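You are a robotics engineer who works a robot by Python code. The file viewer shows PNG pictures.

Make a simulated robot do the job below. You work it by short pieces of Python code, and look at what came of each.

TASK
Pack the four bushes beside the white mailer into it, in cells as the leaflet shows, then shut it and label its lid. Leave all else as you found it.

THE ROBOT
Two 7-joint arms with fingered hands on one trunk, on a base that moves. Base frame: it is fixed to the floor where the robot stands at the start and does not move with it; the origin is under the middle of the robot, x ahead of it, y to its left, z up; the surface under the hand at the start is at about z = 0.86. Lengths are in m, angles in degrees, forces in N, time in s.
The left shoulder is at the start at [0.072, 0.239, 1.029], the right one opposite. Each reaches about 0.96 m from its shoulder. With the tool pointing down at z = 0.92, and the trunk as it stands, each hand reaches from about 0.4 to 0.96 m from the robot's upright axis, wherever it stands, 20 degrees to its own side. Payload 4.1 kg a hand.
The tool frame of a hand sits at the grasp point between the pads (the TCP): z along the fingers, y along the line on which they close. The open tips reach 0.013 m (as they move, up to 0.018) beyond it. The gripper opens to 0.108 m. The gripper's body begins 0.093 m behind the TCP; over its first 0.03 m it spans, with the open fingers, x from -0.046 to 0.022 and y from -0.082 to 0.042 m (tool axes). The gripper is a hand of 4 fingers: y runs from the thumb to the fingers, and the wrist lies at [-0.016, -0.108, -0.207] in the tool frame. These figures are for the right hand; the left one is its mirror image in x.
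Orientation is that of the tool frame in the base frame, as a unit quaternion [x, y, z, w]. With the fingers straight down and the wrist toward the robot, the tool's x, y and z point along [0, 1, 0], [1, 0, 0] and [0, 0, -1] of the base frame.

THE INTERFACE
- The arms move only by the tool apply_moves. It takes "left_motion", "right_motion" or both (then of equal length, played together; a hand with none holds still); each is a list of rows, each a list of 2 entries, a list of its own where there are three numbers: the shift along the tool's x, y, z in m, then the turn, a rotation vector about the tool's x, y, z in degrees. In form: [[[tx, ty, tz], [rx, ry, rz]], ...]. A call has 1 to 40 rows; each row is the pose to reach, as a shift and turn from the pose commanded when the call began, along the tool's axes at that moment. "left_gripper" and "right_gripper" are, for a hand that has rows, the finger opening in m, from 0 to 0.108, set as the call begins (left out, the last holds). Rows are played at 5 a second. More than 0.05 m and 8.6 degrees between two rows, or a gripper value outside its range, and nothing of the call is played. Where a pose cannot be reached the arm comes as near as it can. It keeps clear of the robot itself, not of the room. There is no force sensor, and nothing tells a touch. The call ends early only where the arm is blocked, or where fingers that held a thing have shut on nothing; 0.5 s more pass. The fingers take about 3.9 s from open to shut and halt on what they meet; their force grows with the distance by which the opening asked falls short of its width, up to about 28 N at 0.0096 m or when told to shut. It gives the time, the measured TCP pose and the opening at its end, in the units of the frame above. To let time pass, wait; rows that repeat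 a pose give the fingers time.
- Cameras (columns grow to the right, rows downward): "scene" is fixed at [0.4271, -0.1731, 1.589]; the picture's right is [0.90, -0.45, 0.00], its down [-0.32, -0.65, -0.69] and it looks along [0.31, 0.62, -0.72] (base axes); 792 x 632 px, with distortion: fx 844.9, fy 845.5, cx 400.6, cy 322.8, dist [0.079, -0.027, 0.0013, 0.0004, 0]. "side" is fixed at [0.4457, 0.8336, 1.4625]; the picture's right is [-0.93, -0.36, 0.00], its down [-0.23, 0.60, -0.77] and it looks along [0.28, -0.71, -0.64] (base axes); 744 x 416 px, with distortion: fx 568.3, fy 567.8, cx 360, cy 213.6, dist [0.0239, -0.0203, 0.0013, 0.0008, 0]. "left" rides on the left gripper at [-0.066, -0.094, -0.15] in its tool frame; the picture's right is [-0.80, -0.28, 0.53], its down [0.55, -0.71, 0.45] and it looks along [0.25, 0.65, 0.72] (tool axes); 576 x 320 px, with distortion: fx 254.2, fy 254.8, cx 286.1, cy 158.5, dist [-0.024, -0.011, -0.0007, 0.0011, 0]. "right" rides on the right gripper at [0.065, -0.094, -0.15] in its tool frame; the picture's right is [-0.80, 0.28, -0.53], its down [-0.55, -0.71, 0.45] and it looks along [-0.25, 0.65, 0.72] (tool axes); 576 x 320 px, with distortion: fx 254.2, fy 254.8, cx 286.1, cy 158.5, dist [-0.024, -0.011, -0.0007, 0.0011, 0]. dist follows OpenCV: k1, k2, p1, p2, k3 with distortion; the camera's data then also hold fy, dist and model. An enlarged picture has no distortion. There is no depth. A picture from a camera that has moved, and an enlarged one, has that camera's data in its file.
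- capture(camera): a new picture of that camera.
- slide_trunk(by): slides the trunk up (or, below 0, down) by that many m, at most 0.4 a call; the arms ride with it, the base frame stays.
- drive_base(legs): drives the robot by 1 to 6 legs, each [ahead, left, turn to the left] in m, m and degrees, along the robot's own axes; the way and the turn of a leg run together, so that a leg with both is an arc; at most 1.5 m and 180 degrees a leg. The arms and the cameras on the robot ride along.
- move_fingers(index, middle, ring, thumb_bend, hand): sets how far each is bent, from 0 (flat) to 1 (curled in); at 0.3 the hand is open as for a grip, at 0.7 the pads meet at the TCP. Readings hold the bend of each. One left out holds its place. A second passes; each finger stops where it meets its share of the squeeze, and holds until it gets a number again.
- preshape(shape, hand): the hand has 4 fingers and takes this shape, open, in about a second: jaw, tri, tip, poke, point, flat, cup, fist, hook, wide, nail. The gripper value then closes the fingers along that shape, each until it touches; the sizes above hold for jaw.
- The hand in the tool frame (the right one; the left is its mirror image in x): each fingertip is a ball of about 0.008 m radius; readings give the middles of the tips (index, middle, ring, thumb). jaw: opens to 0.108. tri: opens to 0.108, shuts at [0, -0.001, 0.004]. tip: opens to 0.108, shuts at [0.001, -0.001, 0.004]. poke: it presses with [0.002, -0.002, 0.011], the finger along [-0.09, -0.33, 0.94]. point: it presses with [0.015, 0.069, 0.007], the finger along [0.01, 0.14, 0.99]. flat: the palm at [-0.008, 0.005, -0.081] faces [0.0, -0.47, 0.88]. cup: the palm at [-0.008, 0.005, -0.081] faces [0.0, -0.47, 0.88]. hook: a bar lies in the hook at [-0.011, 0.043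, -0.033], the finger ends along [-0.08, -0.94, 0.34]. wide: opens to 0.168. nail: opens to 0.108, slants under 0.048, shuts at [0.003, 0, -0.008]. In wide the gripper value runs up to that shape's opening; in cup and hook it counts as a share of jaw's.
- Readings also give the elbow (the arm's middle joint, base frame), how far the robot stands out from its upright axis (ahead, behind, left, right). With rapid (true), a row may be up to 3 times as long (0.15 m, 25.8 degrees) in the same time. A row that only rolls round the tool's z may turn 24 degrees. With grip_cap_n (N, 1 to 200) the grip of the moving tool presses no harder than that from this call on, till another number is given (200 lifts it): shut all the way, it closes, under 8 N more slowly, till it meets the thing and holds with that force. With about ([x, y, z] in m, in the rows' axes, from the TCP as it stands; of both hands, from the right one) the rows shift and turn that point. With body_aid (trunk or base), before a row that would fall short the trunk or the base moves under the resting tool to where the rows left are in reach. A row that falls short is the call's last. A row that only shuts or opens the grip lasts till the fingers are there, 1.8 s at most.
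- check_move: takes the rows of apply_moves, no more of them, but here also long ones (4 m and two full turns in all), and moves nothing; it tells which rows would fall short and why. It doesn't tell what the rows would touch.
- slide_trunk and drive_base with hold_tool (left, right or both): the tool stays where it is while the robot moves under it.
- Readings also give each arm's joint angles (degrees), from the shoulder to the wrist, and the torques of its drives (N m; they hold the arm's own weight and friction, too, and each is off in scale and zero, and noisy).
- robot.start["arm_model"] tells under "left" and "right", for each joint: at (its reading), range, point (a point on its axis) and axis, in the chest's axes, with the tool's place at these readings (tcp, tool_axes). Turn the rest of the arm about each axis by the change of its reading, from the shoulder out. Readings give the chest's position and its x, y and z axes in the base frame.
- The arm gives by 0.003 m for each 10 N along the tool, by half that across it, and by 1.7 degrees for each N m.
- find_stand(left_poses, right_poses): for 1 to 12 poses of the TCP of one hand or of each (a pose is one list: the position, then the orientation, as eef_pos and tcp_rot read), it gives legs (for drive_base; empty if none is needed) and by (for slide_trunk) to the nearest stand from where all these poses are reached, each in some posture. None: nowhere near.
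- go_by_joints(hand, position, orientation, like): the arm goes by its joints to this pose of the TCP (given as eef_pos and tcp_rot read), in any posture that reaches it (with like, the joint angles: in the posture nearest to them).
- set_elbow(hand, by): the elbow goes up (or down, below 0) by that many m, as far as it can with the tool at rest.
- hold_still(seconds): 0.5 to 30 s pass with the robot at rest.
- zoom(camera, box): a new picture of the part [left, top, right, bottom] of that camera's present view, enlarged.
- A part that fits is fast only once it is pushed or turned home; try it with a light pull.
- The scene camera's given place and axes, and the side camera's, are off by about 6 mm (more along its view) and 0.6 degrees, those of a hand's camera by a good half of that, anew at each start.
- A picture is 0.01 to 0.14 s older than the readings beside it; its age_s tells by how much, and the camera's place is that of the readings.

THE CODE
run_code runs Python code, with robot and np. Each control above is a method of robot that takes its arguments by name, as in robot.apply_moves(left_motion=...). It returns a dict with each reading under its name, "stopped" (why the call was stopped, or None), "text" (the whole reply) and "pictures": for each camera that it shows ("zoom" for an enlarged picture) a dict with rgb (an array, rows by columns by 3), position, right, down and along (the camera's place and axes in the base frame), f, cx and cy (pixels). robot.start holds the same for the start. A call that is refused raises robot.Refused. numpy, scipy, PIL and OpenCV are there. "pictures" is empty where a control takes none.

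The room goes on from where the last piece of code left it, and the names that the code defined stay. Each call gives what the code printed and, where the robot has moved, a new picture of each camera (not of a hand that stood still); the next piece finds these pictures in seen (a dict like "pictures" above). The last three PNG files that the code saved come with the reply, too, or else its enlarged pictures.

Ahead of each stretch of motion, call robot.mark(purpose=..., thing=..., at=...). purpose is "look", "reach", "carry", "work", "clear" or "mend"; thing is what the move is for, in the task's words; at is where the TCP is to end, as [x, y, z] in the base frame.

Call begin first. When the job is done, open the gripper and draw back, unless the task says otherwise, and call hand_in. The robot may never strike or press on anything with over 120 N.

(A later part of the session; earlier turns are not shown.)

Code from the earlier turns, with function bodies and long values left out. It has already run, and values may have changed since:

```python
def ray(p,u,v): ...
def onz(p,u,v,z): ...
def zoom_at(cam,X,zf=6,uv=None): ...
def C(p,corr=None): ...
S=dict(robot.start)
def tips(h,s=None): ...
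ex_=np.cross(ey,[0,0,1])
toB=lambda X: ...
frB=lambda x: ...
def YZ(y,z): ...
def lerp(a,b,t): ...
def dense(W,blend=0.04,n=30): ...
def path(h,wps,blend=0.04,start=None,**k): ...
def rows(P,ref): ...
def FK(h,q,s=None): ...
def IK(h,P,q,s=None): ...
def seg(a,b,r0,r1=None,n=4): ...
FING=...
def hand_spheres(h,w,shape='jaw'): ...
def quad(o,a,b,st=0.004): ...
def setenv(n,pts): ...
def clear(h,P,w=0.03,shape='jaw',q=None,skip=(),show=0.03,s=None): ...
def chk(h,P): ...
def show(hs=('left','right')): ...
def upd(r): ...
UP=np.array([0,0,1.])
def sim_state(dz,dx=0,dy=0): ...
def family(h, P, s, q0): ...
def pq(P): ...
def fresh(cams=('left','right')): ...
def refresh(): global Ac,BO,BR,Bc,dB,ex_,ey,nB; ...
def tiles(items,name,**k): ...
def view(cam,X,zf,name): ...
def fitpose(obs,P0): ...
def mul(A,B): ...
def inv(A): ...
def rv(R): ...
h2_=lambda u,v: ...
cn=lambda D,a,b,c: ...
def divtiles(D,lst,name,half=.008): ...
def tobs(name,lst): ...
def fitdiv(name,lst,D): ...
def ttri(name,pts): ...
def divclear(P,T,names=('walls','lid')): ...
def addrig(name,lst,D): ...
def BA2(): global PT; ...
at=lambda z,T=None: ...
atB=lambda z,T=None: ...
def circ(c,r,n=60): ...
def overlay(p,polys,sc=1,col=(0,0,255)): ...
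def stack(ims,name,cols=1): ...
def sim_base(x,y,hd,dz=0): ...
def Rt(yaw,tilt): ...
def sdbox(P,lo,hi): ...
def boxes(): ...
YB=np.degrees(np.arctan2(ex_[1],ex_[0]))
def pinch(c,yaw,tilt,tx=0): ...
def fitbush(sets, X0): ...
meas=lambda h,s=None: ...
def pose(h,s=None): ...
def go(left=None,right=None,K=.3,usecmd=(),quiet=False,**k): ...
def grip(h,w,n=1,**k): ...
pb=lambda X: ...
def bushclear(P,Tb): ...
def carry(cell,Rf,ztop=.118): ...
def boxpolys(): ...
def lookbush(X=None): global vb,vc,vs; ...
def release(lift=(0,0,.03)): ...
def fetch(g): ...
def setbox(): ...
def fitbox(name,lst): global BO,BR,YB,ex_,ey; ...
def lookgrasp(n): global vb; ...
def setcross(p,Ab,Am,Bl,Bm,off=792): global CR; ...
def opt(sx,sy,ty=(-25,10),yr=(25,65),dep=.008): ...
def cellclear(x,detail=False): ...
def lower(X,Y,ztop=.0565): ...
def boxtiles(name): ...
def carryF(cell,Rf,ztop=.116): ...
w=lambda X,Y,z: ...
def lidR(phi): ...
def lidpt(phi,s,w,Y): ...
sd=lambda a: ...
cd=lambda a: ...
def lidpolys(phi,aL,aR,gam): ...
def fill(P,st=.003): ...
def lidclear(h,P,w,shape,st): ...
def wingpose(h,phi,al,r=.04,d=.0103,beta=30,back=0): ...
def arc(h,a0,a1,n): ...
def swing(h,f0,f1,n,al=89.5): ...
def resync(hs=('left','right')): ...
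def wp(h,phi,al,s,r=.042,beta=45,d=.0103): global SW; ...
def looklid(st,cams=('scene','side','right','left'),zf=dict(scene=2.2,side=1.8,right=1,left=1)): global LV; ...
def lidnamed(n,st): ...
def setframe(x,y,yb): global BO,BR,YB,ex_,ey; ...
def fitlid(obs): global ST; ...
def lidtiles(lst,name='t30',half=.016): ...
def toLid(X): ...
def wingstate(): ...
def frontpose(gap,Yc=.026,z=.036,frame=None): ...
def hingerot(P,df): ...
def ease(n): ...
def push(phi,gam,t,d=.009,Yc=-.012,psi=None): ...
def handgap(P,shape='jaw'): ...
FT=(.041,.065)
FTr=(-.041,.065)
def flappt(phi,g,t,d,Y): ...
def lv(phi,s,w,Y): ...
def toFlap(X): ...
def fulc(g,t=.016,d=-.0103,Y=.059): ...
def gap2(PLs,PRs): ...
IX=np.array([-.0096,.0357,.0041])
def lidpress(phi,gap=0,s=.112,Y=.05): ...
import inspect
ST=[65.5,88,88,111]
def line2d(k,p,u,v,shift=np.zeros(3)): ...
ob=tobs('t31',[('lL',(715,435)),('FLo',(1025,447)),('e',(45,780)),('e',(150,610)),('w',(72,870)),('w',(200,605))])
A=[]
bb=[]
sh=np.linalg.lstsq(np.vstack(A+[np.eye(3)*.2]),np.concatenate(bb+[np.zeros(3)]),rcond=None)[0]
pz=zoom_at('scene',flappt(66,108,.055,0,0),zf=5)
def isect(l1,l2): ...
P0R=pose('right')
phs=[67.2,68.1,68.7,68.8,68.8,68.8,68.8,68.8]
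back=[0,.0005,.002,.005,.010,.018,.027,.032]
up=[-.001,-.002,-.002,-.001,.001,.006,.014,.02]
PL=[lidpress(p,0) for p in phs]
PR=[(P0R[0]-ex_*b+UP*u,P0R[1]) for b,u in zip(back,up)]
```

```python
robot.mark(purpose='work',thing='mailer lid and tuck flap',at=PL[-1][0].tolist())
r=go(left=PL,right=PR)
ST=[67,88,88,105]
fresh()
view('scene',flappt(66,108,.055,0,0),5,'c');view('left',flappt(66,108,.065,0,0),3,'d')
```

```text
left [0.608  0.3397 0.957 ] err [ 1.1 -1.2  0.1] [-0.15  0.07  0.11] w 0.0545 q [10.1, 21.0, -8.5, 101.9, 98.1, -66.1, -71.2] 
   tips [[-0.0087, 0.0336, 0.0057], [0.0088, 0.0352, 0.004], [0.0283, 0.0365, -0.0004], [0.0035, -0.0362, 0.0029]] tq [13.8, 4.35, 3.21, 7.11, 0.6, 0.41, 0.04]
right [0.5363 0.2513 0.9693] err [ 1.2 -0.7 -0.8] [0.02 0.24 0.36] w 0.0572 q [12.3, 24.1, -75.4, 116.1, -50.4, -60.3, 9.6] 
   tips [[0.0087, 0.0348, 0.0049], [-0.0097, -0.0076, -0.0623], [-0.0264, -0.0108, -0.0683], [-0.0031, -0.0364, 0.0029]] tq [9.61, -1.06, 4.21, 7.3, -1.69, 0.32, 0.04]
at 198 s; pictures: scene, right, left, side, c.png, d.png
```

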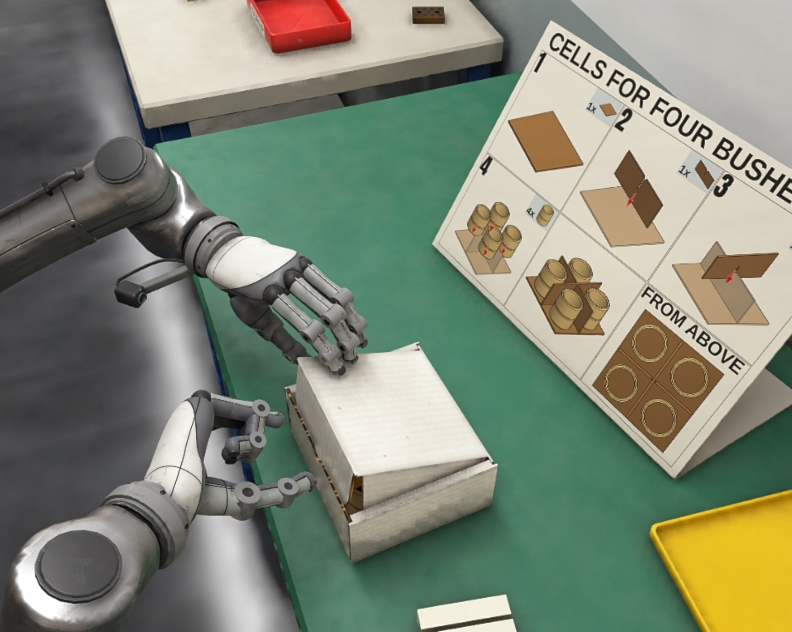

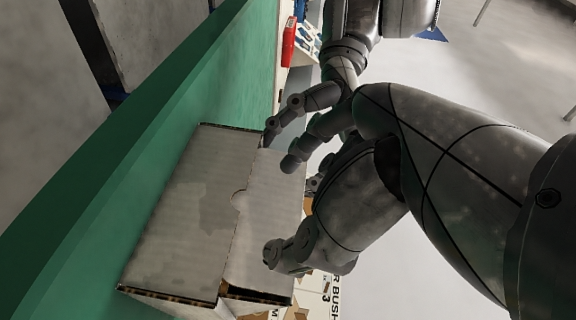

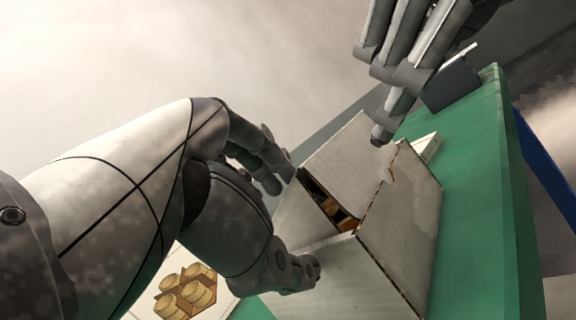

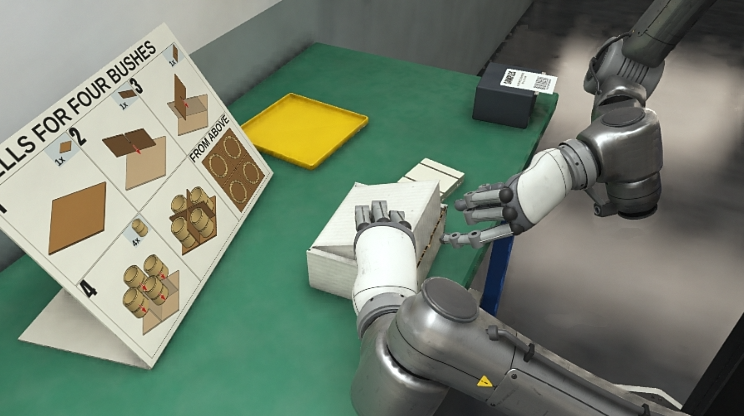

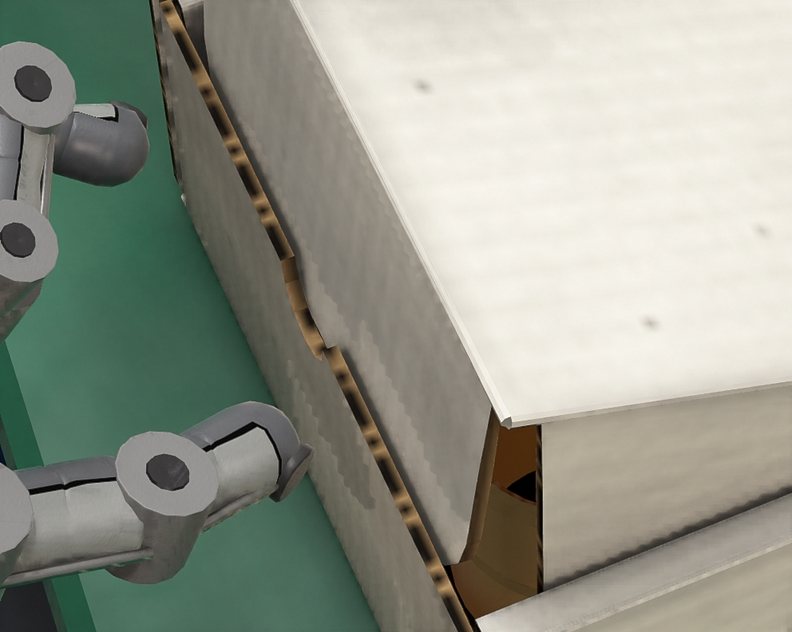

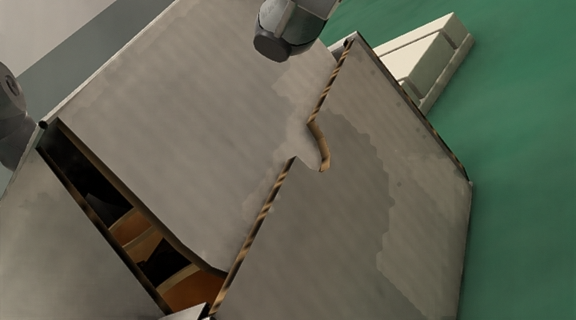

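```python
print([j['range'] for j in robot.start['arm_model']['left']['joints']] if 'joints' in robot.start['arm_model']['left'] else robot.start['arm_model']['left'])
def lidpress2(phi,beta,s=.112,Y=.05,gap=0):
    R=wingpose('left',phi,90,beta=beta)[1];return lidpt(phi,s,-.009-gap,Y)-R@IX,R
for b in (26,31,36):
    P=lidpress2(90,b);clear('left',[P],.055,'jaw',skip=('lid',));print(b,lidclear('left',P,.055,'jaw',[90,88,88,90]),np.round(P[1][2],2))
PL=[lidpress(68.8+(91-68.8)*u,0) for u in ease(11)]
chk('left',PL)
```

```text
{'at': [4.71, 80.92, 36.74, 125.64, 85.23, -97.94, 31.21], 'range': [[-66.0, 170.0], [-23.0, 147.0], [-147.0, 147.0], [2.0, 144.0], [-164.0, 164.0], [-115.0, 115.0], [-172.0, 172.0]], 'point': [[0.0666, 0.1636, 0.0008], [0.0684, 0.2372, 0.0011], [0.0726, 0.3506, -0.0167], [0.1062, 0.6176, -0.0374], [0.1833, 0.5899, 0.0364], [0.3426, 0.5299, 0.1967], [0.3759, 0.5301, 0.1529]], 'axis': [[0.001, -0.9548, -0.2974], [0.9964, -0.0244, 0.0818], [-0.0369, -0.9873, 0.1543], [0.6577, -0.1402, -0.7401], [-0.5899, 0.5151, -0.6218], [-0.412, -0.8543, -0.3167], [-0.6063, -0.0024, 0.7952]], 'slides': [False, False, False, False, False, False, False], 'tcp': [0.452, 0.5143, -0.0097], 'tool_axes': [[-0.0001, 1.0, 0.003], [1.0, 0.0001, 0.0056], [0.0056, 0.003, -1.0]]}
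left 1 rows; ik err 0.0000 q [  13.   19.   -7.   85.  110.  -77. -100.] elbow [0.2  0.51 1.02] {'walls': (9, 0, 't2'), 'table': (20, 0, 't2')}
26 {'lid': (-0.4, 'i2'), 'wL': (8.0, 'i1')} [ 0.28  0.78 -0.57]
left 1 rows; ik err 0.0000 q [  11.   18.   -5.   88.  109.  -74. -103.] elbow [0.18 0.5  1.01] {'walls': (9, 0, 't2'), 'table': (21, 0, 't2')}
31 {'lid': (-0.4, 'i2'), 'wL': (7.8, 'i1')} [ 0.32  0.78 -0.54]
left 1 rows; ik err 0.0000 q [   8.   16.   -4.   90.  108.  -72. -106.] elbow [0.17 0.49 1.  ] {'walls': (10, 0, 't2'), 'table': (21, 0, 't2')}
36 {'lid': (-0.4, 'i2'), 'wL': (7.6, 'i1'), 'flap': (13.6, 'i1')} [ 0.37  0.78 -0.51]
every row is in reach
left fingertips at the last pose, as now bent (base frame): [[0.599, 0.312, 0.935], [0.615, 0.317, 0.942], [0.63, 0.326, 0.95], [0.611, 0.361, 0.886]]
at 198 s; pictures: scene, side
```

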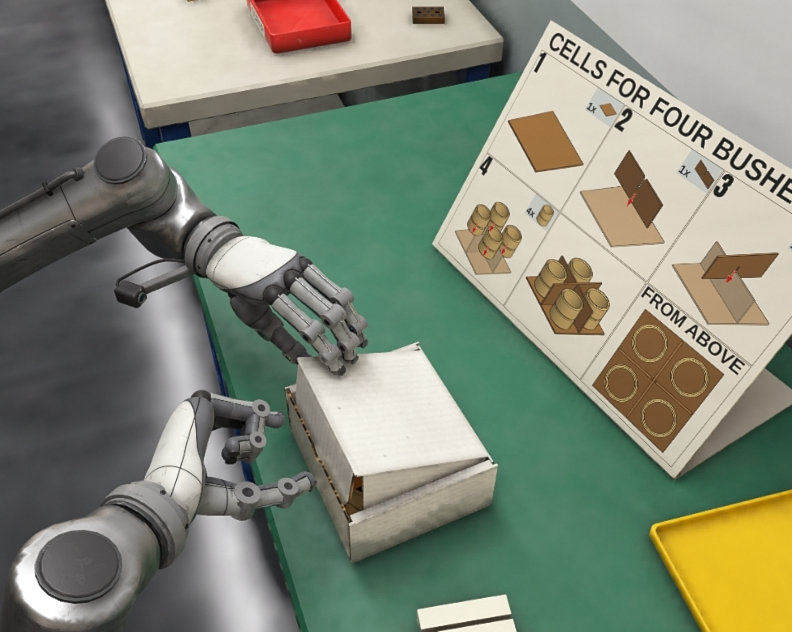

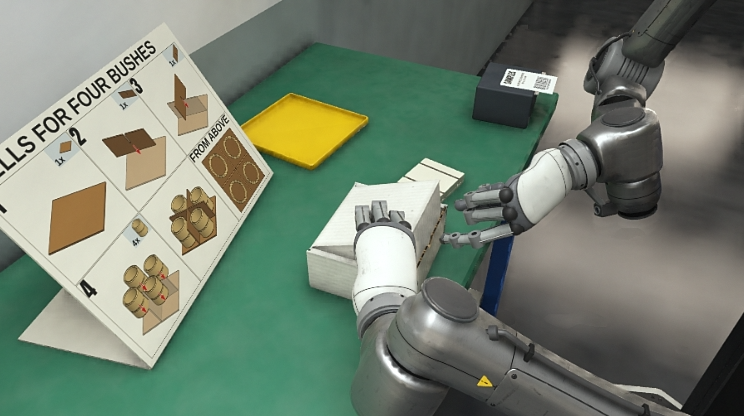

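```python
PL1=[lidpress2(p,37-.25*(p-68.8)) for p in (70,72,74.5)]
PL2=[lidpress2(p,37-.25*(p-68.8)) for p in (76.5,79.5,82.5,85.5,88,89.8,90.6)]
robot.mark(purpose='work',thing='mailer lid',at=PL2[-1][0].tolist())
r=go(left=PL1)
if S['left_fingertips'][0][1]<.0365 and not r['stopped']:
    r=go(left=PL2)
    ST=[90,90,90,90]
looklid(ST)
```

```text
left [0.604  0.3401 0.9467] err [-0.9 -0.8  0.3] [0.08 0.17 0.14] w 0.0551 q [9.0, 19.9, -7.4, 99.9, 100.5, -67.2, -79.4] 
   tips [[-0.0096, 0.0351, 0.0052], [0.0088, 0.0352, 0.004], [0.0283, 0.0365, -0.0004], [0.0035, -0.0362, 0.0029]] tq [14.26, 3.47, 3.27, 7.24, 0.83, 0.04, 0.02]
left [0.604  0.3403 0.9163] err [-1.3 -0.3  0.3] [-0.02  0.09 -0.31] w 0.0552 q [9.8, 16.6, -4.0, 88.9, 108.0, -75.1, -103.1] 
   tips [[-0.0078, 0.0351, 0.0038], [0.0088, 0.0352, 0.004], [0.0283, 0.0365, -0.0004], [0.0035, -0.0362, 0.0029]] tq [14.71, 3.95, 2.69, 6.75, 0.64, 0.35, 0.02]
at 200 s; pictures: scene, left, side, a.png, b.png
```

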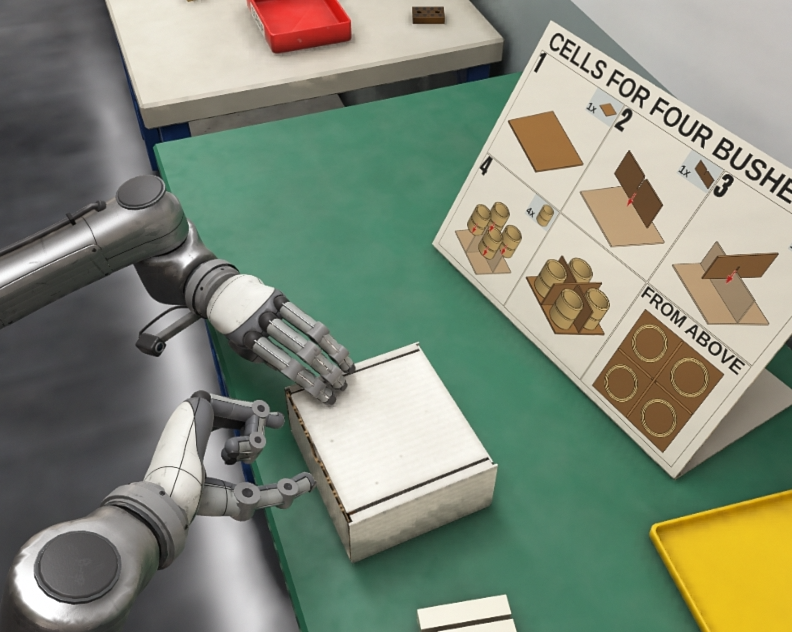

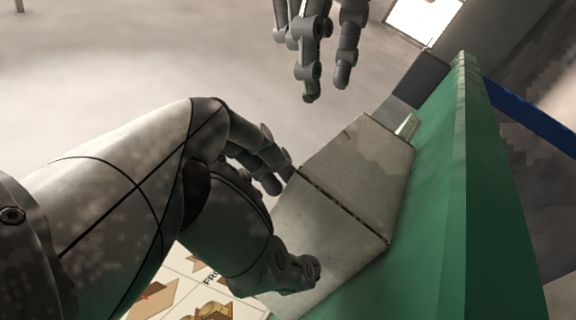

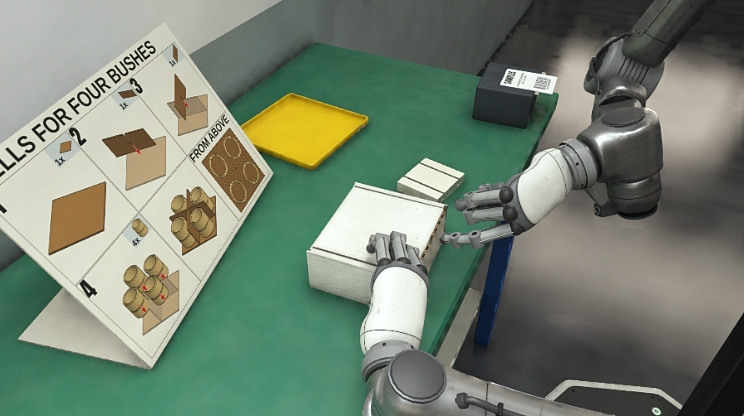

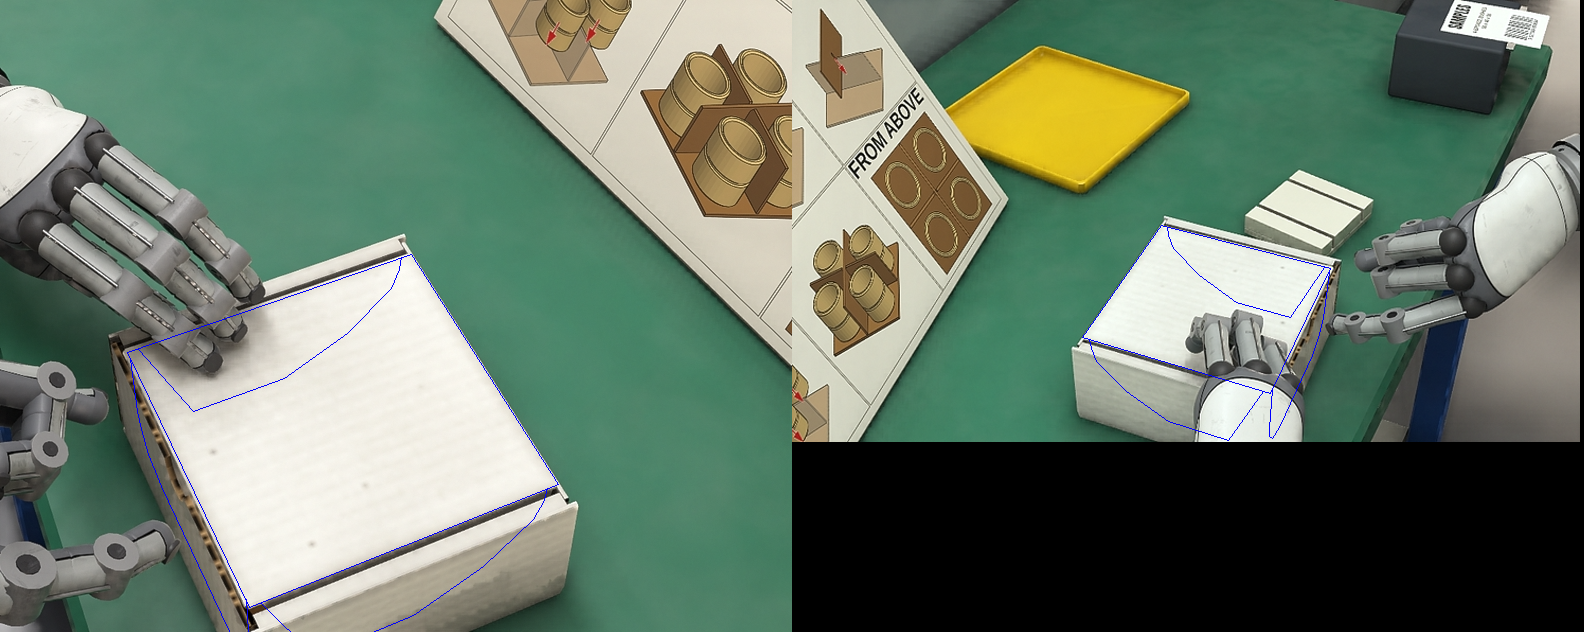

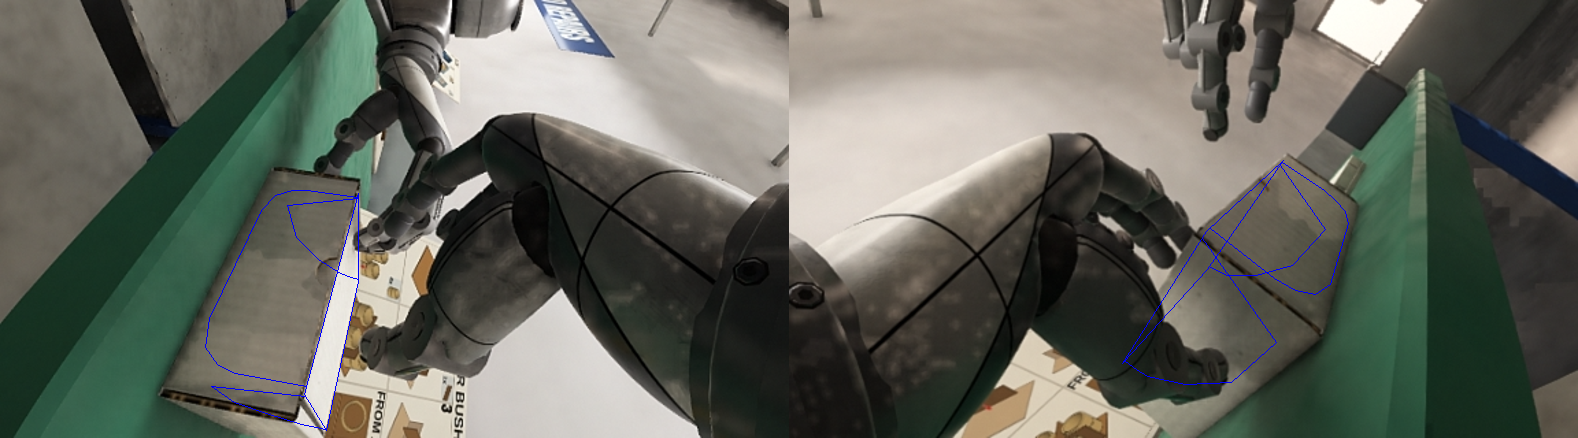

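```python
lidtiles([('scene','BRo'),('scene','lR'),('scene','FRo'),('scene','lL'),('scene','FLo'),('side','lR'),('right','lR'),('right','lL')],'t32')
view('right',frB([-.07,0,.06]),2.5,'c')
```

```text
at 200 s; pictures: t32.png, c.png
```

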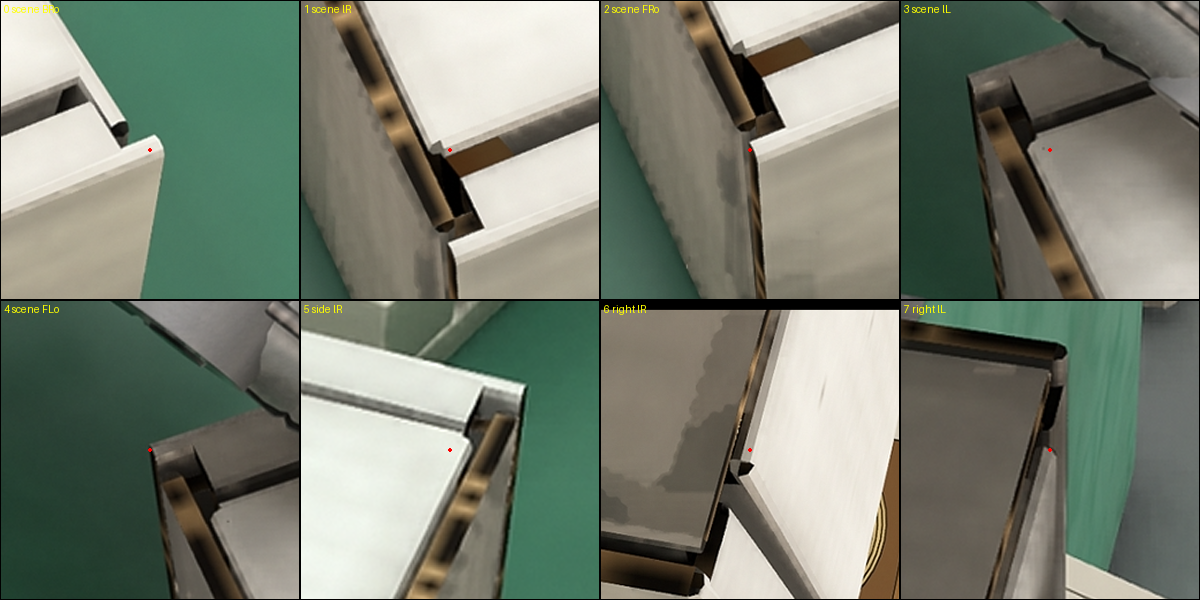

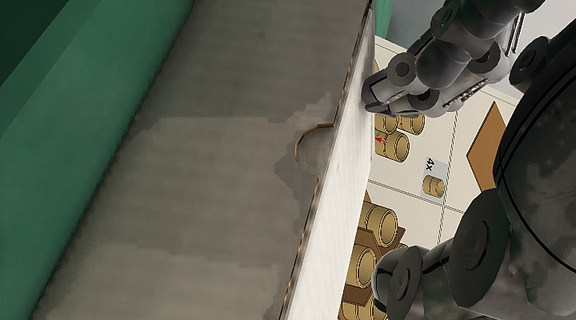

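```python
fitlid(tobs('t32',[('BRo',(156,148)),('FRo',(753,150)),('FLo',(152,447))]));ST=[90,90,90,90]
LC=np.array([.495,-.243,.935])
pa=view('side',LC,6,'c');pb=view('left',LC,5,'d')
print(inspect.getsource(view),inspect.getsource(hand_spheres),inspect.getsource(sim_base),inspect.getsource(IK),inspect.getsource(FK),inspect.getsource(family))
print(S['text'])
```

```text
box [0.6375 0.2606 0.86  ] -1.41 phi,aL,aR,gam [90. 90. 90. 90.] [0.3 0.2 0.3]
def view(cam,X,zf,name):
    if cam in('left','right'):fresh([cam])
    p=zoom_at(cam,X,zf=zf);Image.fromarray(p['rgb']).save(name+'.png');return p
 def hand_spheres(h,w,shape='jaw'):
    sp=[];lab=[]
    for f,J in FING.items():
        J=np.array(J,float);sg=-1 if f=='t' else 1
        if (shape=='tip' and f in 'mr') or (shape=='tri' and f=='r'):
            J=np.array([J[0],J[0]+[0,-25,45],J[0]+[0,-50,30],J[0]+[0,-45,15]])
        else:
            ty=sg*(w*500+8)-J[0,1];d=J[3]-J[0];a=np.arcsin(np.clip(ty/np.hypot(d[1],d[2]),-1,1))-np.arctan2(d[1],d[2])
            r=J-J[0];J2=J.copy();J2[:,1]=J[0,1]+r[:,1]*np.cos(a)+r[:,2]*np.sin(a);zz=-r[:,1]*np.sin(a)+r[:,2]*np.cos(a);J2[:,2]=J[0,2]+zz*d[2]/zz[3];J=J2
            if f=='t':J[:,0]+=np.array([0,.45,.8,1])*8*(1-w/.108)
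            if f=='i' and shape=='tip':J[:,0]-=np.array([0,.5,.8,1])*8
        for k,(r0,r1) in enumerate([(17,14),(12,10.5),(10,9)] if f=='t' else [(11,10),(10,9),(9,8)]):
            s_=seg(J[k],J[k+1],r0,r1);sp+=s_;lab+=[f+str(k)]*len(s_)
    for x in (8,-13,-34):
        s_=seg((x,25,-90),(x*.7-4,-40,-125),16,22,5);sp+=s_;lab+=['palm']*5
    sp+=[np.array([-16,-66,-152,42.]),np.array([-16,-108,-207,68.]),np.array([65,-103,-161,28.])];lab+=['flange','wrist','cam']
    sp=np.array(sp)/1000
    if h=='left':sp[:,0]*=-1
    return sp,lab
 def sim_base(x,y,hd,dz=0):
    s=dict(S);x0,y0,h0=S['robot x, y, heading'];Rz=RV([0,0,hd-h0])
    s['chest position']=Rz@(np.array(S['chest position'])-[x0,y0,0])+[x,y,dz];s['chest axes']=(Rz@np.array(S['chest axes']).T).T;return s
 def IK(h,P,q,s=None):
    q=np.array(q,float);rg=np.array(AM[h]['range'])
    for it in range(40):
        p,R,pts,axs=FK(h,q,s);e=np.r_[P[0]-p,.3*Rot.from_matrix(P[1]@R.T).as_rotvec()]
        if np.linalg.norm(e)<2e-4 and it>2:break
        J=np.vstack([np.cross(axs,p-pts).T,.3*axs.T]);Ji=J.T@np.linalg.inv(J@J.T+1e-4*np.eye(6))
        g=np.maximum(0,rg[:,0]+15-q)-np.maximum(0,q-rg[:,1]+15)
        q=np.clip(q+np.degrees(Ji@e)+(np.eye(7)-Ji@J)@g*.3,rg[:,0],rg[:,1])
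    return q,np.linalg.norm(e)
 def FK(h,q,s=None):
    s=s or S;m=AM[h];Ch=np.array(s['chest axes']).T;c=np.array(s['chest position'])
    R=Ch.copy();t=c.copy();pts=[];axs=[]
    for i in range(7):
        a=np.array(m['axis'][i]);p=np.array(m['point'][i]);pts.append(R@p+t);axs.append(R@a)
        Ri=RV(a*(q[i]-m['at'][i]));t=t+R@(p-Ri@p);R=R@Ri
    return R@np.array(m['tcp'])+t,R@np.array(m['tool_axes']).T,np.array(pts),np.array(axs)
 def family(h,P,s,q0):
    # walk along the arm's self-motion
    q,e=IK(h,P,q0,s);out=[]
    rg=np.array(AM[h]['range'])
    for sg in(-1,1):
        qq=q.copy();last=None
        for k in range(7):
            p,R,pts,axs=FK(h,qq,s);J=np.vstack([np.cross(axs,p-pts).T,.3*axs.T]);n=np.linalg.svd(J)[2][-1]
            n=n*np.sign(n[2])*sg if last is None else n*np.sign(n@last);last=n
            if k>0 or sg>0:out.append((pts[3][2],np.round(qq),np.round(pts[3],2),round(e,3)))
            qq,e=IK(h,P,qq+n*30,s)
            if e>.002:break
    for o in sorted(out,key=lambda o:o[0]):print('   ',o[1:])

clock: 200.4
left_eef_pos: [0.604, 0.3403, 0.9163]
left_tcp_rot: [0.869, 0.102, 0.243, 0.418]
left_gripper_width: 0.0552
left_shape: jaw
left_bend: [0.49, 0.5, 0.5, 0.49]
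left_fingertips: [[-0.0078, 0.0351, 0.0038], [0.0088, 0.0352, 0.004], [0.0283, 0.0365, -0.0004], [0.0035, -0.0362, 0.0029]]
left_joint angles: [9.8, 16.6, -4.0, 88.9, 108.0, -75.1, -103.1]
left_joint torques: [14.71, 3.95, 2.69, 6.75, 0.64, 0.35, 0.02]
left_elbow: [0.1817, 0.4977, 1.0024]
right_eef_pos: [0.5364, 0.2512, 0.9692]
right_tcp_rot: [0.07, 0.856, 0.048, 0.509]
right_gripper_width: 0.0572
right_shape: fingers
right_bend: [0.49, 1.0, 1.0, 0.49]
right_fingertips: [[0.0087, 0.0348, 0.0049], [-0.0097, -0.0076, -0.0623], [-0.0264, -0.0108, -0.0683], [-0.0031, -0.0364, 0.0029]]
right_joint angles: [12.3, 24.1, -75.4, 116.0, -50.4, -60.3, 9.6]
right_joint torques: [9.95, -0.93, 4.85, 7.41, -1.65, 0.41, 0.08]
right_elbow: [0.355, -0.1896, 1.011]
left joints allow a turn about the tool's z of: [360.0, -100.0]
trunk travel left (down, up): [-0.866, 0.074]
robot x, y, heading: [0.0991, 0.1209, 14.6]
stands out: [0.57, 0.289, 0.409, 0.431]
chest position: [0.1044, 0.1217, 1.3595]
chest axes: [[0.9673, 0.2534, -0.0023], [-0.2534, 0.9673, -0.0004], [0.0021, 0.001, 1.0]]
at 200 s; pictures: c.png, d.png
```

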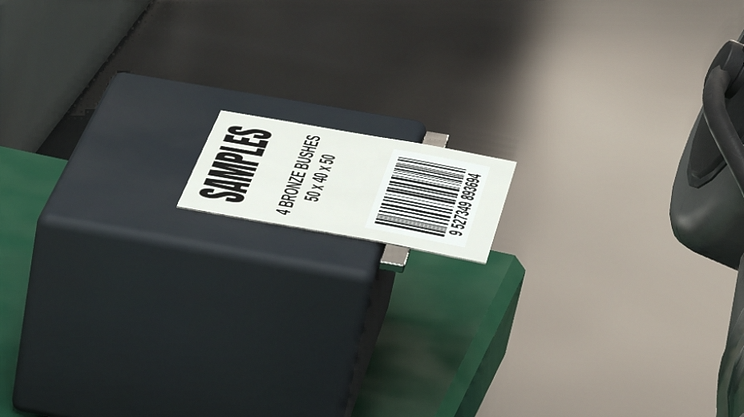

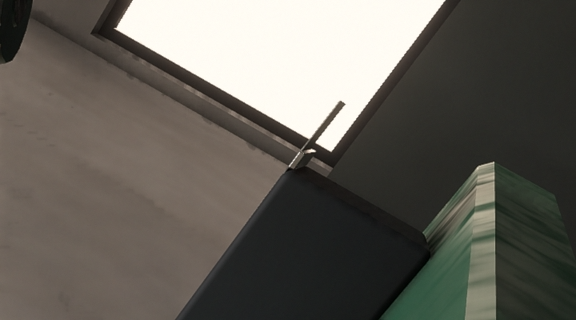

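```python
print(C(pb)['position'])
def T2(a,b):
    (o1,d1),(o2,d2)=ray(C(pa),*a),ray(C(pb),*b)
    t=np.linalg.lstsq(np.c_[d1,-d2],o2-o1,rcond=None)[0];return np.round(o1+t[0]*d1,4),np.round(o2+t[1]*d2,4)
print('nearL',T2((486,263),(341,101)));print('nearR',T2((516,161),(345,104)))
print('barL',T2((405,265),(300,151)))
print('tablecorner',T2((515,254),(478,165)))
for z in (.93,.935,.94):
    P=[onz(C(pa),u,v,z) for u,v in [(486,263),(516,161),(220,110),(177,207),(405,265),(381,262),(449,134),(427,131)]]
    print(z,np.round(P,4)[:,:2].tolist())
```

```text
[0.4732 0.4731 0.9088]
nearL (array([ 0.4598, -0.2163,  0.9343]), array([ 0.4638, -0.2164,  0.9345]))
nearR (array([ 0.4591, -0.2923,  0.9346]), array([ 0.4631, -0.2924,  0.9348]))
barL (array([ 0.4839, -0.2035,  0.9353]), array([ 0.4879, -0.2034,  0.9354]))
tablecorner (array([ 0.4527, -0.3733,  0.8606]), array([ 0.4568, -0.3734,  0.8608]))
0.93 [[0.4599, -0.2249], [0.4592, -0.3022], [0.5603, -0.3044], [0.5608, -0.227], [0.4842, -0.2139], [0.4918, -0.2132], [0.4832, -0.3146], [0.4906, -0.3142]]
0.935 [[0.4598, -0.2149], [0.4591, -0.2916], [0.5593, -0.2938], [0.5597, -0.2171], [0.4839, -0.2041], [0.4914, -0.2034], [0.4829, -0.3039], [0.4902, -0.3034]]
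0.94 [[0.4596, -0.205], [0.459, -0.281], [0.5582, -0.2831], [0.5586, -0.2071], [0.4835, -0.1943], [0.4909, -0.1936], [0.4825, -0.2931], [0.4898, -0.2927]]
at 200 s; pictures: none, as the robot has not moved
```

```python
print(FING)
def labR(opt,yaw,pitch):
    z=np.array([cd(yaw)*cd(pitch),sd(yaw)*cd(pitch),-sd(pitch)]);y=np.array([cd(yaw)*sd(pitch),sd(yaw)*sd(pitch),cd(pitch)])
    return YZ(y if opt=='A' else -y,z)
G=np.array([.467,-.254,.935])
def walk(h,P,q,s=None,every=4):
    for i,Pk in enumerate(P):
        q,e=IK(h,Pk,q,s)
        if i%every==0 or i==len(P)-1:
            pts=FK(h,q,s)[2];print('   ',i,np.round(Pk[0],3),np.round(q),'el',np.round(pts[3],2),'wr',np.round(pts[5],2),round(e,4))
    return q
for opt in 'AB':
    R0=labR(opt,0,0);print(opt)
    P=path('right',[(np.array([.47,.1,.98]),lerp(pose('right'),(G,R0),.4)[1]),(G-[.04,0,0],R0),(G,R0)],v=.18,w=35)
    q=walk('right',P,S['right_joint angles'])
    family('right',(G,R0),S,q)
    Pp=(frB([-.042,0,.072+.031]),labR(opt,YB,20))
    P=path('right',[(G+[-.02,0,.04],R0),(Pp[0]+[0,0,.04],Pp[1]),Pp],start=(G,R0),v=.18,w=35)
    q=walk('right',P,q)
```

```text
{'i': [(12, 31, -84), (10, 45, -38.5), (9, 53.7, -13), (9, 61, 4)], 'm': [(-10, 35, -87), (-10, 66.5, -44.6), (-10, 67.5, -13.3), (-10, 62, 4)], 'r': [(-30, 30, -85), (-29, 57.6, -46.7), (-28, 63, -18.6), (-28, 62, 0)], 't': [(-5, -30, -95), (-6, -46, -52), (-7, -56.6, -18), (-7, -61.5, 2)]}
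A
    0 [0.53  0.239 0.971] [ 10.  25. -75. 116. -55. -58.  14.] el [ 0.34 -0.2   1.01] wr [0.34 0.13 1.06] 0.0
    4 [0.464 0.05  0.974] [  -9.   48.  -69.  111. -112.  -68.   88.] el [ 0.25 -0.36  1.08] wr [ 0.25 -0.05  0.96] 0.0
    8 [ 0.431 -0.225  0.939] [ -22.   54.  -58.   80. -114. -113.  153.] el [ 0.19 -0.4   1.13] wr [ 0.22 -0.25  0.84] 0.0001
    12 [ 0.467 -0.254  0.935] [ -25.   51.  -47.   76. -114. -108.  163.] el [ 0.18 -0.4   1.12] wr [ 0.26 -0.27  0.83] 0.0
    (array([ -35.,   40.,  -21.,   78., -131.,  -93.,  172.]), array([ 0.1 , -0.36,  1.11]), np.float64(0.0))
    (array([ -35.,   40.,  -21.,   78., -131.,  -93.,  172.]), array([ 0.1 , -0.36,  1.11]), np.float64(0.0))
    (array([ -35.,   40.,  -21.,   78., -131.,  -93.,  172.]), array([ 0.1 , -0.36,  1.11]), np.float64(0.0))
    (array([ -35.,   40.,  -21.,   78., -131.,  -93.,  172.]), array([ 0.1 , -0.36,  1.11]), np.float64(0.0))
    (array([ -35.,   40.,  -21.,   78., -131.,  -94.,  172.]), array([ 0.1 , -0.36,  1.11]), np.float64(0.0))
    (array([ -33.,   43.,  -27.,   77., -126.,  -97.,  169.]), array([ 0.12, -0.37,  1.11]), np.float64(0.0))
    (array([ -25.,   51.,  -45.,   76., -114., -107.,  163.]), array([ 0.18, -0.39,  1.12]), np.float64(0.0))
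    (array([ -18.,   55.,  -59.,   76., -107., -115.,  161.]), array([ 0.21, -0.4 ,  1.13]), np.float64(0.0))
    (array([ -18.,   55.,  -59.,   76., -107., -115.,  160.]), array([ 0.22, -0.4 ,  1.13]), np.float64(0.0))
    (array([ -18.,   55.,  -59.,   76., -107., -115.,  160.]), array([ 0.22, -0.4 ,  1.13]), np.float64(0.0))
    (array([ -18.,   55.,  -59.,   76., -107., -115.,  160.]), array([ 0.22, -0.4 ,  1.13]), np.float64(0.0))
    (array([ -18.,   55.,  -59.,   76., -107., -115.,  160.]), array([ 0.22, -0.4 ,  1.13]), np.float64(0.0))
    (array([ -18.,   55.,  -59.,   76., -107., -115.,  160.]), array([ 0.22, -0.4 ,  1.13]), np.float64(0.0))
    0 [ 0.461 -0.254  0.948] [ -27.   52.  -45.   80. -115. -107.  162.] el [ 0.17 -0.4   1.13] wr [ 0.25 -0.27  0.84] 0.0
    4 [ 0.492 -0.098  0.983] [ -23.   44.  -47.   99. -118.  -89.  137.] el [ 0.17 -0.36  1.09] wr [ 0.27 -0.11  0.9 ] 0.0
    8 [0.58  0.209 1.   ] [  -4.    6.  -50.   89. -113.  -70.  106.] el [ 0.23 -0.11  0.98] wr [0.35 0.2  0.96] 0.0
    12 [0.596 0.262 0.97 ] [   1.   -1.  -50.   77. -113.  -71.  109.] el [ 0.25 -0.06  0.98] wr [0.36 0.25 0.94] 0.0
    13 [0.596 0.262 0.963] [   1.   -1.  -50.   76. -113.  -72.  110.] el [ 0.25 -0.06  0.98] wr [0.36 0.25 0.93] 0.0
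B
    0 [0.531 0.242 0.971] [ 12.  25. -76. 117. -49. -62.   7.] el [ 0.35 -0.2   1.01] wr [0.35 0.13 1.07] 0.0
    4 [0.476 0.11  0.978] [ 11.  38. -89. 135. -46. -82. -25.] el [ 0.35 -0.28  1.05] wr [0.29 0.04 1.11] 0.0
    8 [ 0.434 -0.2    0.942] [   2.   78. -104.  129.  -62.  -82.  -36.] el [ 0.32 -0.45  1.25] wr [ 0.23 -0.19  1.06] 0.0
    12 [ 0.46  -0.254  0.935] [   4.   83. -104.  123.  -61.  -79.  -36.] el [ 0.33 -0.46  1.28] wr [ 0.25 -0.24  1.04] 0.0
    13 [ 0.467 -0.254  0.935] [   4.   83. -103.  123.  -60.  -78.  -36.] el [ 0.33 -0.46  1.28] wr [ 0.26 -0.24  1.04] 0.0
    (array([ -57.,   32.,  -10.,  123.,  -43.,  -22., -106.]), array([-0.03, -0.32,  1.18]), np.float64(0.0))
    (array([-56.,  43., -15., 122., -56., -27., -84.]), array([ 0.  , -0.37,  1.2 ]), np.float64(0.0))
    (array([-53.,  57., -24., 121., -62., -38., -67.]), array([ 0.07, -0.43,  1.24]), np.float64(0.0))
    (array([-44.,  70., -40., 121., -63., -51., -55.]), array([ 0.15, -0.46,  1.26]), np.float64(0.0))
    (array([  34.,   76., -142.,  123.,  -55.,  -93.,  -25.]), array([ 0.43, -0.41,  1.27]), np.float64(0.0))
    (array([  34.,   76., -142.,  123.,  -55.,  -93.,  -25.]), array([ 0.43, -0.41,  1.27]), np.float64(0.0))
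    (array([  34.,   76., -142.,  123.,  -55.,  -93.,  -25.]), array([ 0.43, -0.41,  1.27]), np.float64(0.0))
    (array([  34.,   76., -142.,  123.,  -55.,  -93.,  -25.]), array([ 0.43, -0.41,  1.27]), np.float64(0.0))
    (array([  33.,   76., -141.,  123.,  -55.,  -92.,  -25.]), array([ 0.43, -0.41,  1.27]), np.float64(0.0))
    (array([-30.,  78., -59., 122., -62., -62., -47.]), array([ 0.22, -0.47,  1.28]), np.float64(0.0))
    (array([  22.,   80., -125.,  123.,  -58.,  -86.,  -30.]), array([ 0.39, -0.44,  1.28]), np.float64(0.0))
    (array([-13.,  83., -81., 123., -61., -70., -41.]), array([ 0.28, -0.47,  1.28]), np.float64(0.0))
    (array([   4.,   83., -103.,  123.,  -60.,  -78.,  -36.]), array([ 0.33, -0.46,  1.28]), np.float64(0.0))
    0 [ 0.461 -0.254  0.948] [   4.   84. -104.  125.  -61.  -79.  -37.] el [ 0.33 -0.46  1.29] wr [ 0.25 -0.24  1.06] 0.0
    4 [ 0.492 -0.098  0.983] [ 11.  65. -98. 143. -40. -96. -66.] el [ 0.37 -0.4   1.17] wr [ 0.3  -0.08  1.11] 0.0
    8 [0.58  0.209 1.   ] [  20.    6.  -63.  117.  -17. -115. -103.] el [ 0.37 -0.06  1.  ] wr [0.42 0.23 1.17] 0.0
    12 [0.596 0.262 0.97 ] [  20.   -1.  -60.  104.  -17. -108. -105.] el [ 0.36 -0.01  1.  ] wr [0.44 0.28 1.14] 0.0
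    13 [0.596 0.262 0.963] [  19.   -2.  -60.  103.  -18. -107. -105.] el [ 0.35 -0.01  1.  ] wr [0.44 0.28 1.14] 0.0
at 200 s; pictures: none, as the robot has not moved
```

```python
import contextlib,io
def chk2(h,P):
    t=robot.check_move(**{h+'_motion':rows(P,pose(h))})['text'];print(t[:700])
for yaw,pit in ((0,0),(0,-5),(-15,0),(-15,-5),(10,0)):
    R0=labR('A',yaw,pit);Pp=(frB([-.042,0,.072+.031]),labR('A',YB+yaw,20))
    P=path('right',[(np.array([.47,.1,.98]),lerp(pose('right'),(G,R0),.4)[1]),(G-[.03,0,0],R0),(G,R0)],v=.18,w=35)
    P2=path('right',[(G+[-.02,0,.04],R0),(Pp[0]+[0,0,.04],Pp[1]),Pp],start=(G,R0),v=.18,w=35)
    print(yaw,pit,len(P),len(P2));chk2('right',P+P2);walk('right',P+P2,S['right_joint angles'],every=len(P)-1)
```

```text
0 0 13 14
every row is in reach
right fingertips at the last pose, as now bent (base frame): [[0.613, 0.27, 0.994], [0.535, 0.253, 0.977], [0.528, 0.237, 0.976], [0.587, 0.259, 0.928]]
    0 [0.53  0.239 0.971] [ 10.  25. -75. 116. -55. -58.  14.] el [ 0.34 -0.2   1.01] wr [0.34 0.13 1.06] 0.0
    12 [ 0.467 -0.254  0.935] [ -24.   52.  -47.   76. -113. -108.  163.] el [ 0.18 -0.4   1.12] wr [ 0.26 -0.27  0.83] 0.0
    24 [0.596 0.262 0.98 ] [   1.   -1.  -50.   79. -112.  -71.  107.] el [ 0.25 -0.06  0.98] wr [0.36 0.25 0.95] 0.0
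    26 [0.596 0.262 0.963] [   1.   -1.  -50.   76. -113.  -72.  110.] el [ 0.25 -0.06  0.98] wr [0.36 0.25 0.93] 0.0
0 -5 13 14
every row is in reach
right fingertips at the last pose, as now bent (base frame): [[0.613, 0.27, 0.994], [0.535, 0.253, 0.977], [0.528, 0.237, 0.976], [0.587, 0.259, 0.928]]
    0 [0.53  0.239 0.971] [ 10.  25. -75. 116. -55. -58.  14.] el [ 0.34 -0.2   1.01] wr [0.34 0.13 1.06] 0.0
    12 [ 0.467 -0.254  0.935] [ -24.   48.  -43.   72. -117. -110.  166.] el [ 0.18 -0.38  1.11] wr [ 0.27 -0.27  0.81] 0.0
    24 [0.596 0.262 0.98 ] [  -2.   -3.  -47.   79. -116.  -68.  109.] el [ 0.23 -0.05  0.98] wr [0.36 0.25 0.95] 0.0
    26 [0.596 0.262 0.963] [  -1.   -3.  -47.   76. -117.  -69.  111.] el [ 0.23 -0.05  0.98] wr [0.36 0.25 0.93] 0.0
-15 0 13 14
every row is in reach
right fingertips at the last pose, as now bent (base frame): [[0.615, 0.266, 0.994], [0.535, 0.269, 0.977], [0.524, 0.255, 0.976], [0.586, 0.262, 0.928]]
    0 [0.53  0.239 0.971] [ 10.  25. -75. 116. -55. -59.  14.] el [ 0.34 -0.2   1.01] wr [0.34 0.13 1.06] 0.0
    12 [ 0.467 -0.254  0.935] [ -27.   44.  -40.   80. -111. -107.  152.] el [ 0.15 -0.37  1.1 ] wr [ 0.26 -0.22  0.83] 0.0
    24 [0.596 0.262 0.98 ] [   2.  -11.  -45.   68. -116.  -83.  105.] el [0.24 0.01 0.99] wr [0.37 0.31 0.95] 0.0
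    26 [0.596 0.262 0.963] [   3.  -11.  -45.   65. -115.  -85.  108.] el [0.24 0.01 0.99] wr [0.37 0.31 0.93] 0.0
-15 -5 13 14
every row is in reach
right fingertips at the last pose, as now bent (base frame): [[0.615, 0.266, 0.994], [0.535, 0.269, 0.977], [0.524, 0.255, 0.976], [0.586, 0.262, 0.928]]
    0 [0.53  0.239 0.971] [ 10.  25. -75. 115. -56. -59.  14.] el [ 0.34 -0.2   1.01] wr [0.34 0.13 1.06] 0.0
    12 [ 0.467 -0.254  0.935] [ -27.   41.  -36.   75. -116. -109.  155.] el [ 0.14 -0.35  1.09] wr [ 0.27 -0.22  0.81] 0.0
    24 [0.596 0.262 0.98 ] [  -0.  -13.  -42.   69. -120.  -81.  106.] el [0.23 0.01 0.99] wr [0.37 0.31 0.95] 0.0
    26 [0.596 0.262 0.963] [   1.  -12.  -43.   65. -119.  -83.  109.] el [0.23 0.01 0.99] wr [0.37 0.31 0.93] 0.0
10 0 13 14
every row is in reach
right fingertips at the last pose, as now bent (base frame): [[0.611, 0.273, 0.994], [0.538, 0.243, 0.977], [0.533, 0.225, 0.976], [0.587, 0.258, 0.928]]
    0 [0.53  0.238 0.971] [ 10.  26. -75. 116. -55. -58.  14.] el [ 0.34 -0.21  1.01] wr [0.35 0.12 1.06] 0.0
    12 [ 0.467 -0.254  0.935] [ -21.   56.  -52.   73. -115. -110.  170.] el [ 0.21 -0.41  1.14] wr [ 0.27 -0.31  0.83] 0.0
    24 [0.596 0.262 0.98 ] [   2.    7.  -54.   84. -108.  -65.  110.] el [ 0.27 -0.1   0.98] wr [0.37 0.21 0.95] 0.0
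    26 [0.596 0.262 0.963] [   3.    7.  -54.   81. -109.  -66.  113.] el [ 0.27 -0.1   0.98] wr [0.37 0.21 0.93] 0.0
at 200 s; pictures: scene, side
```

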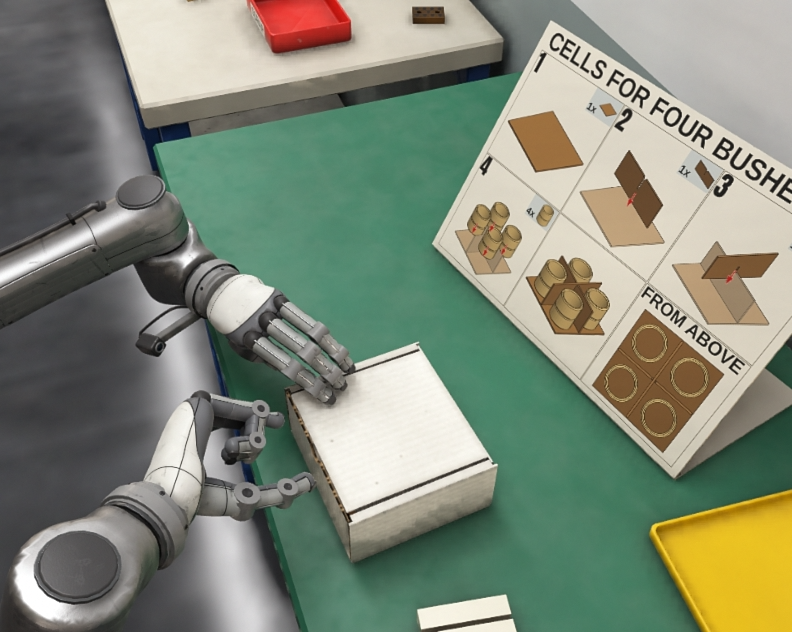

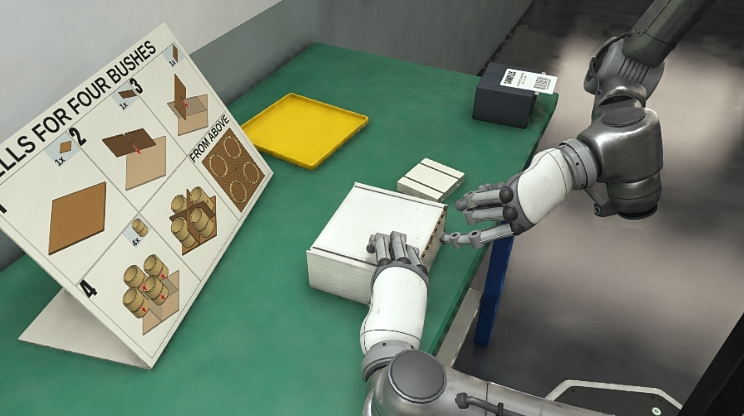

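```python
p,R=pose('left')
PL=[(p+UP*d,R) for d in (-.001,-.002,0,.005,.012,.018)]
robot.mark(purpose='work',thing='mailer lid',at=PL[-1][0].tolist())
r=go(left=PL)
fresh()
lidtiles([('scene','BRo'),('scene','lR'),('scene','FRo'),('scene','lL'),('scene','FLo'),('side','lR'),('right','lR'),('right','lL')],'t33')
```

```text
left [0.6057 0.3407 0.9335] err [ 0.8  0.2 -0.6] [ 0.22  0.22 -0.22] w 0.0553 q [9.7, 17.2, -4.0, 92.2, 107.6, -74.1, -100.0] 
   tips [[-0.0078, 0.0351, 0.0038], [0.0088, 0.0352, 0.004], [0.0283, 0.0365, -0.0004], [0.0035, -0.0362, 0.0029]] tq [14.77, 3.5, 3.29, 7.58, 1.46, 0.31, 0.01]
at 202 s; pictures: scene, left, side, t33.png
```

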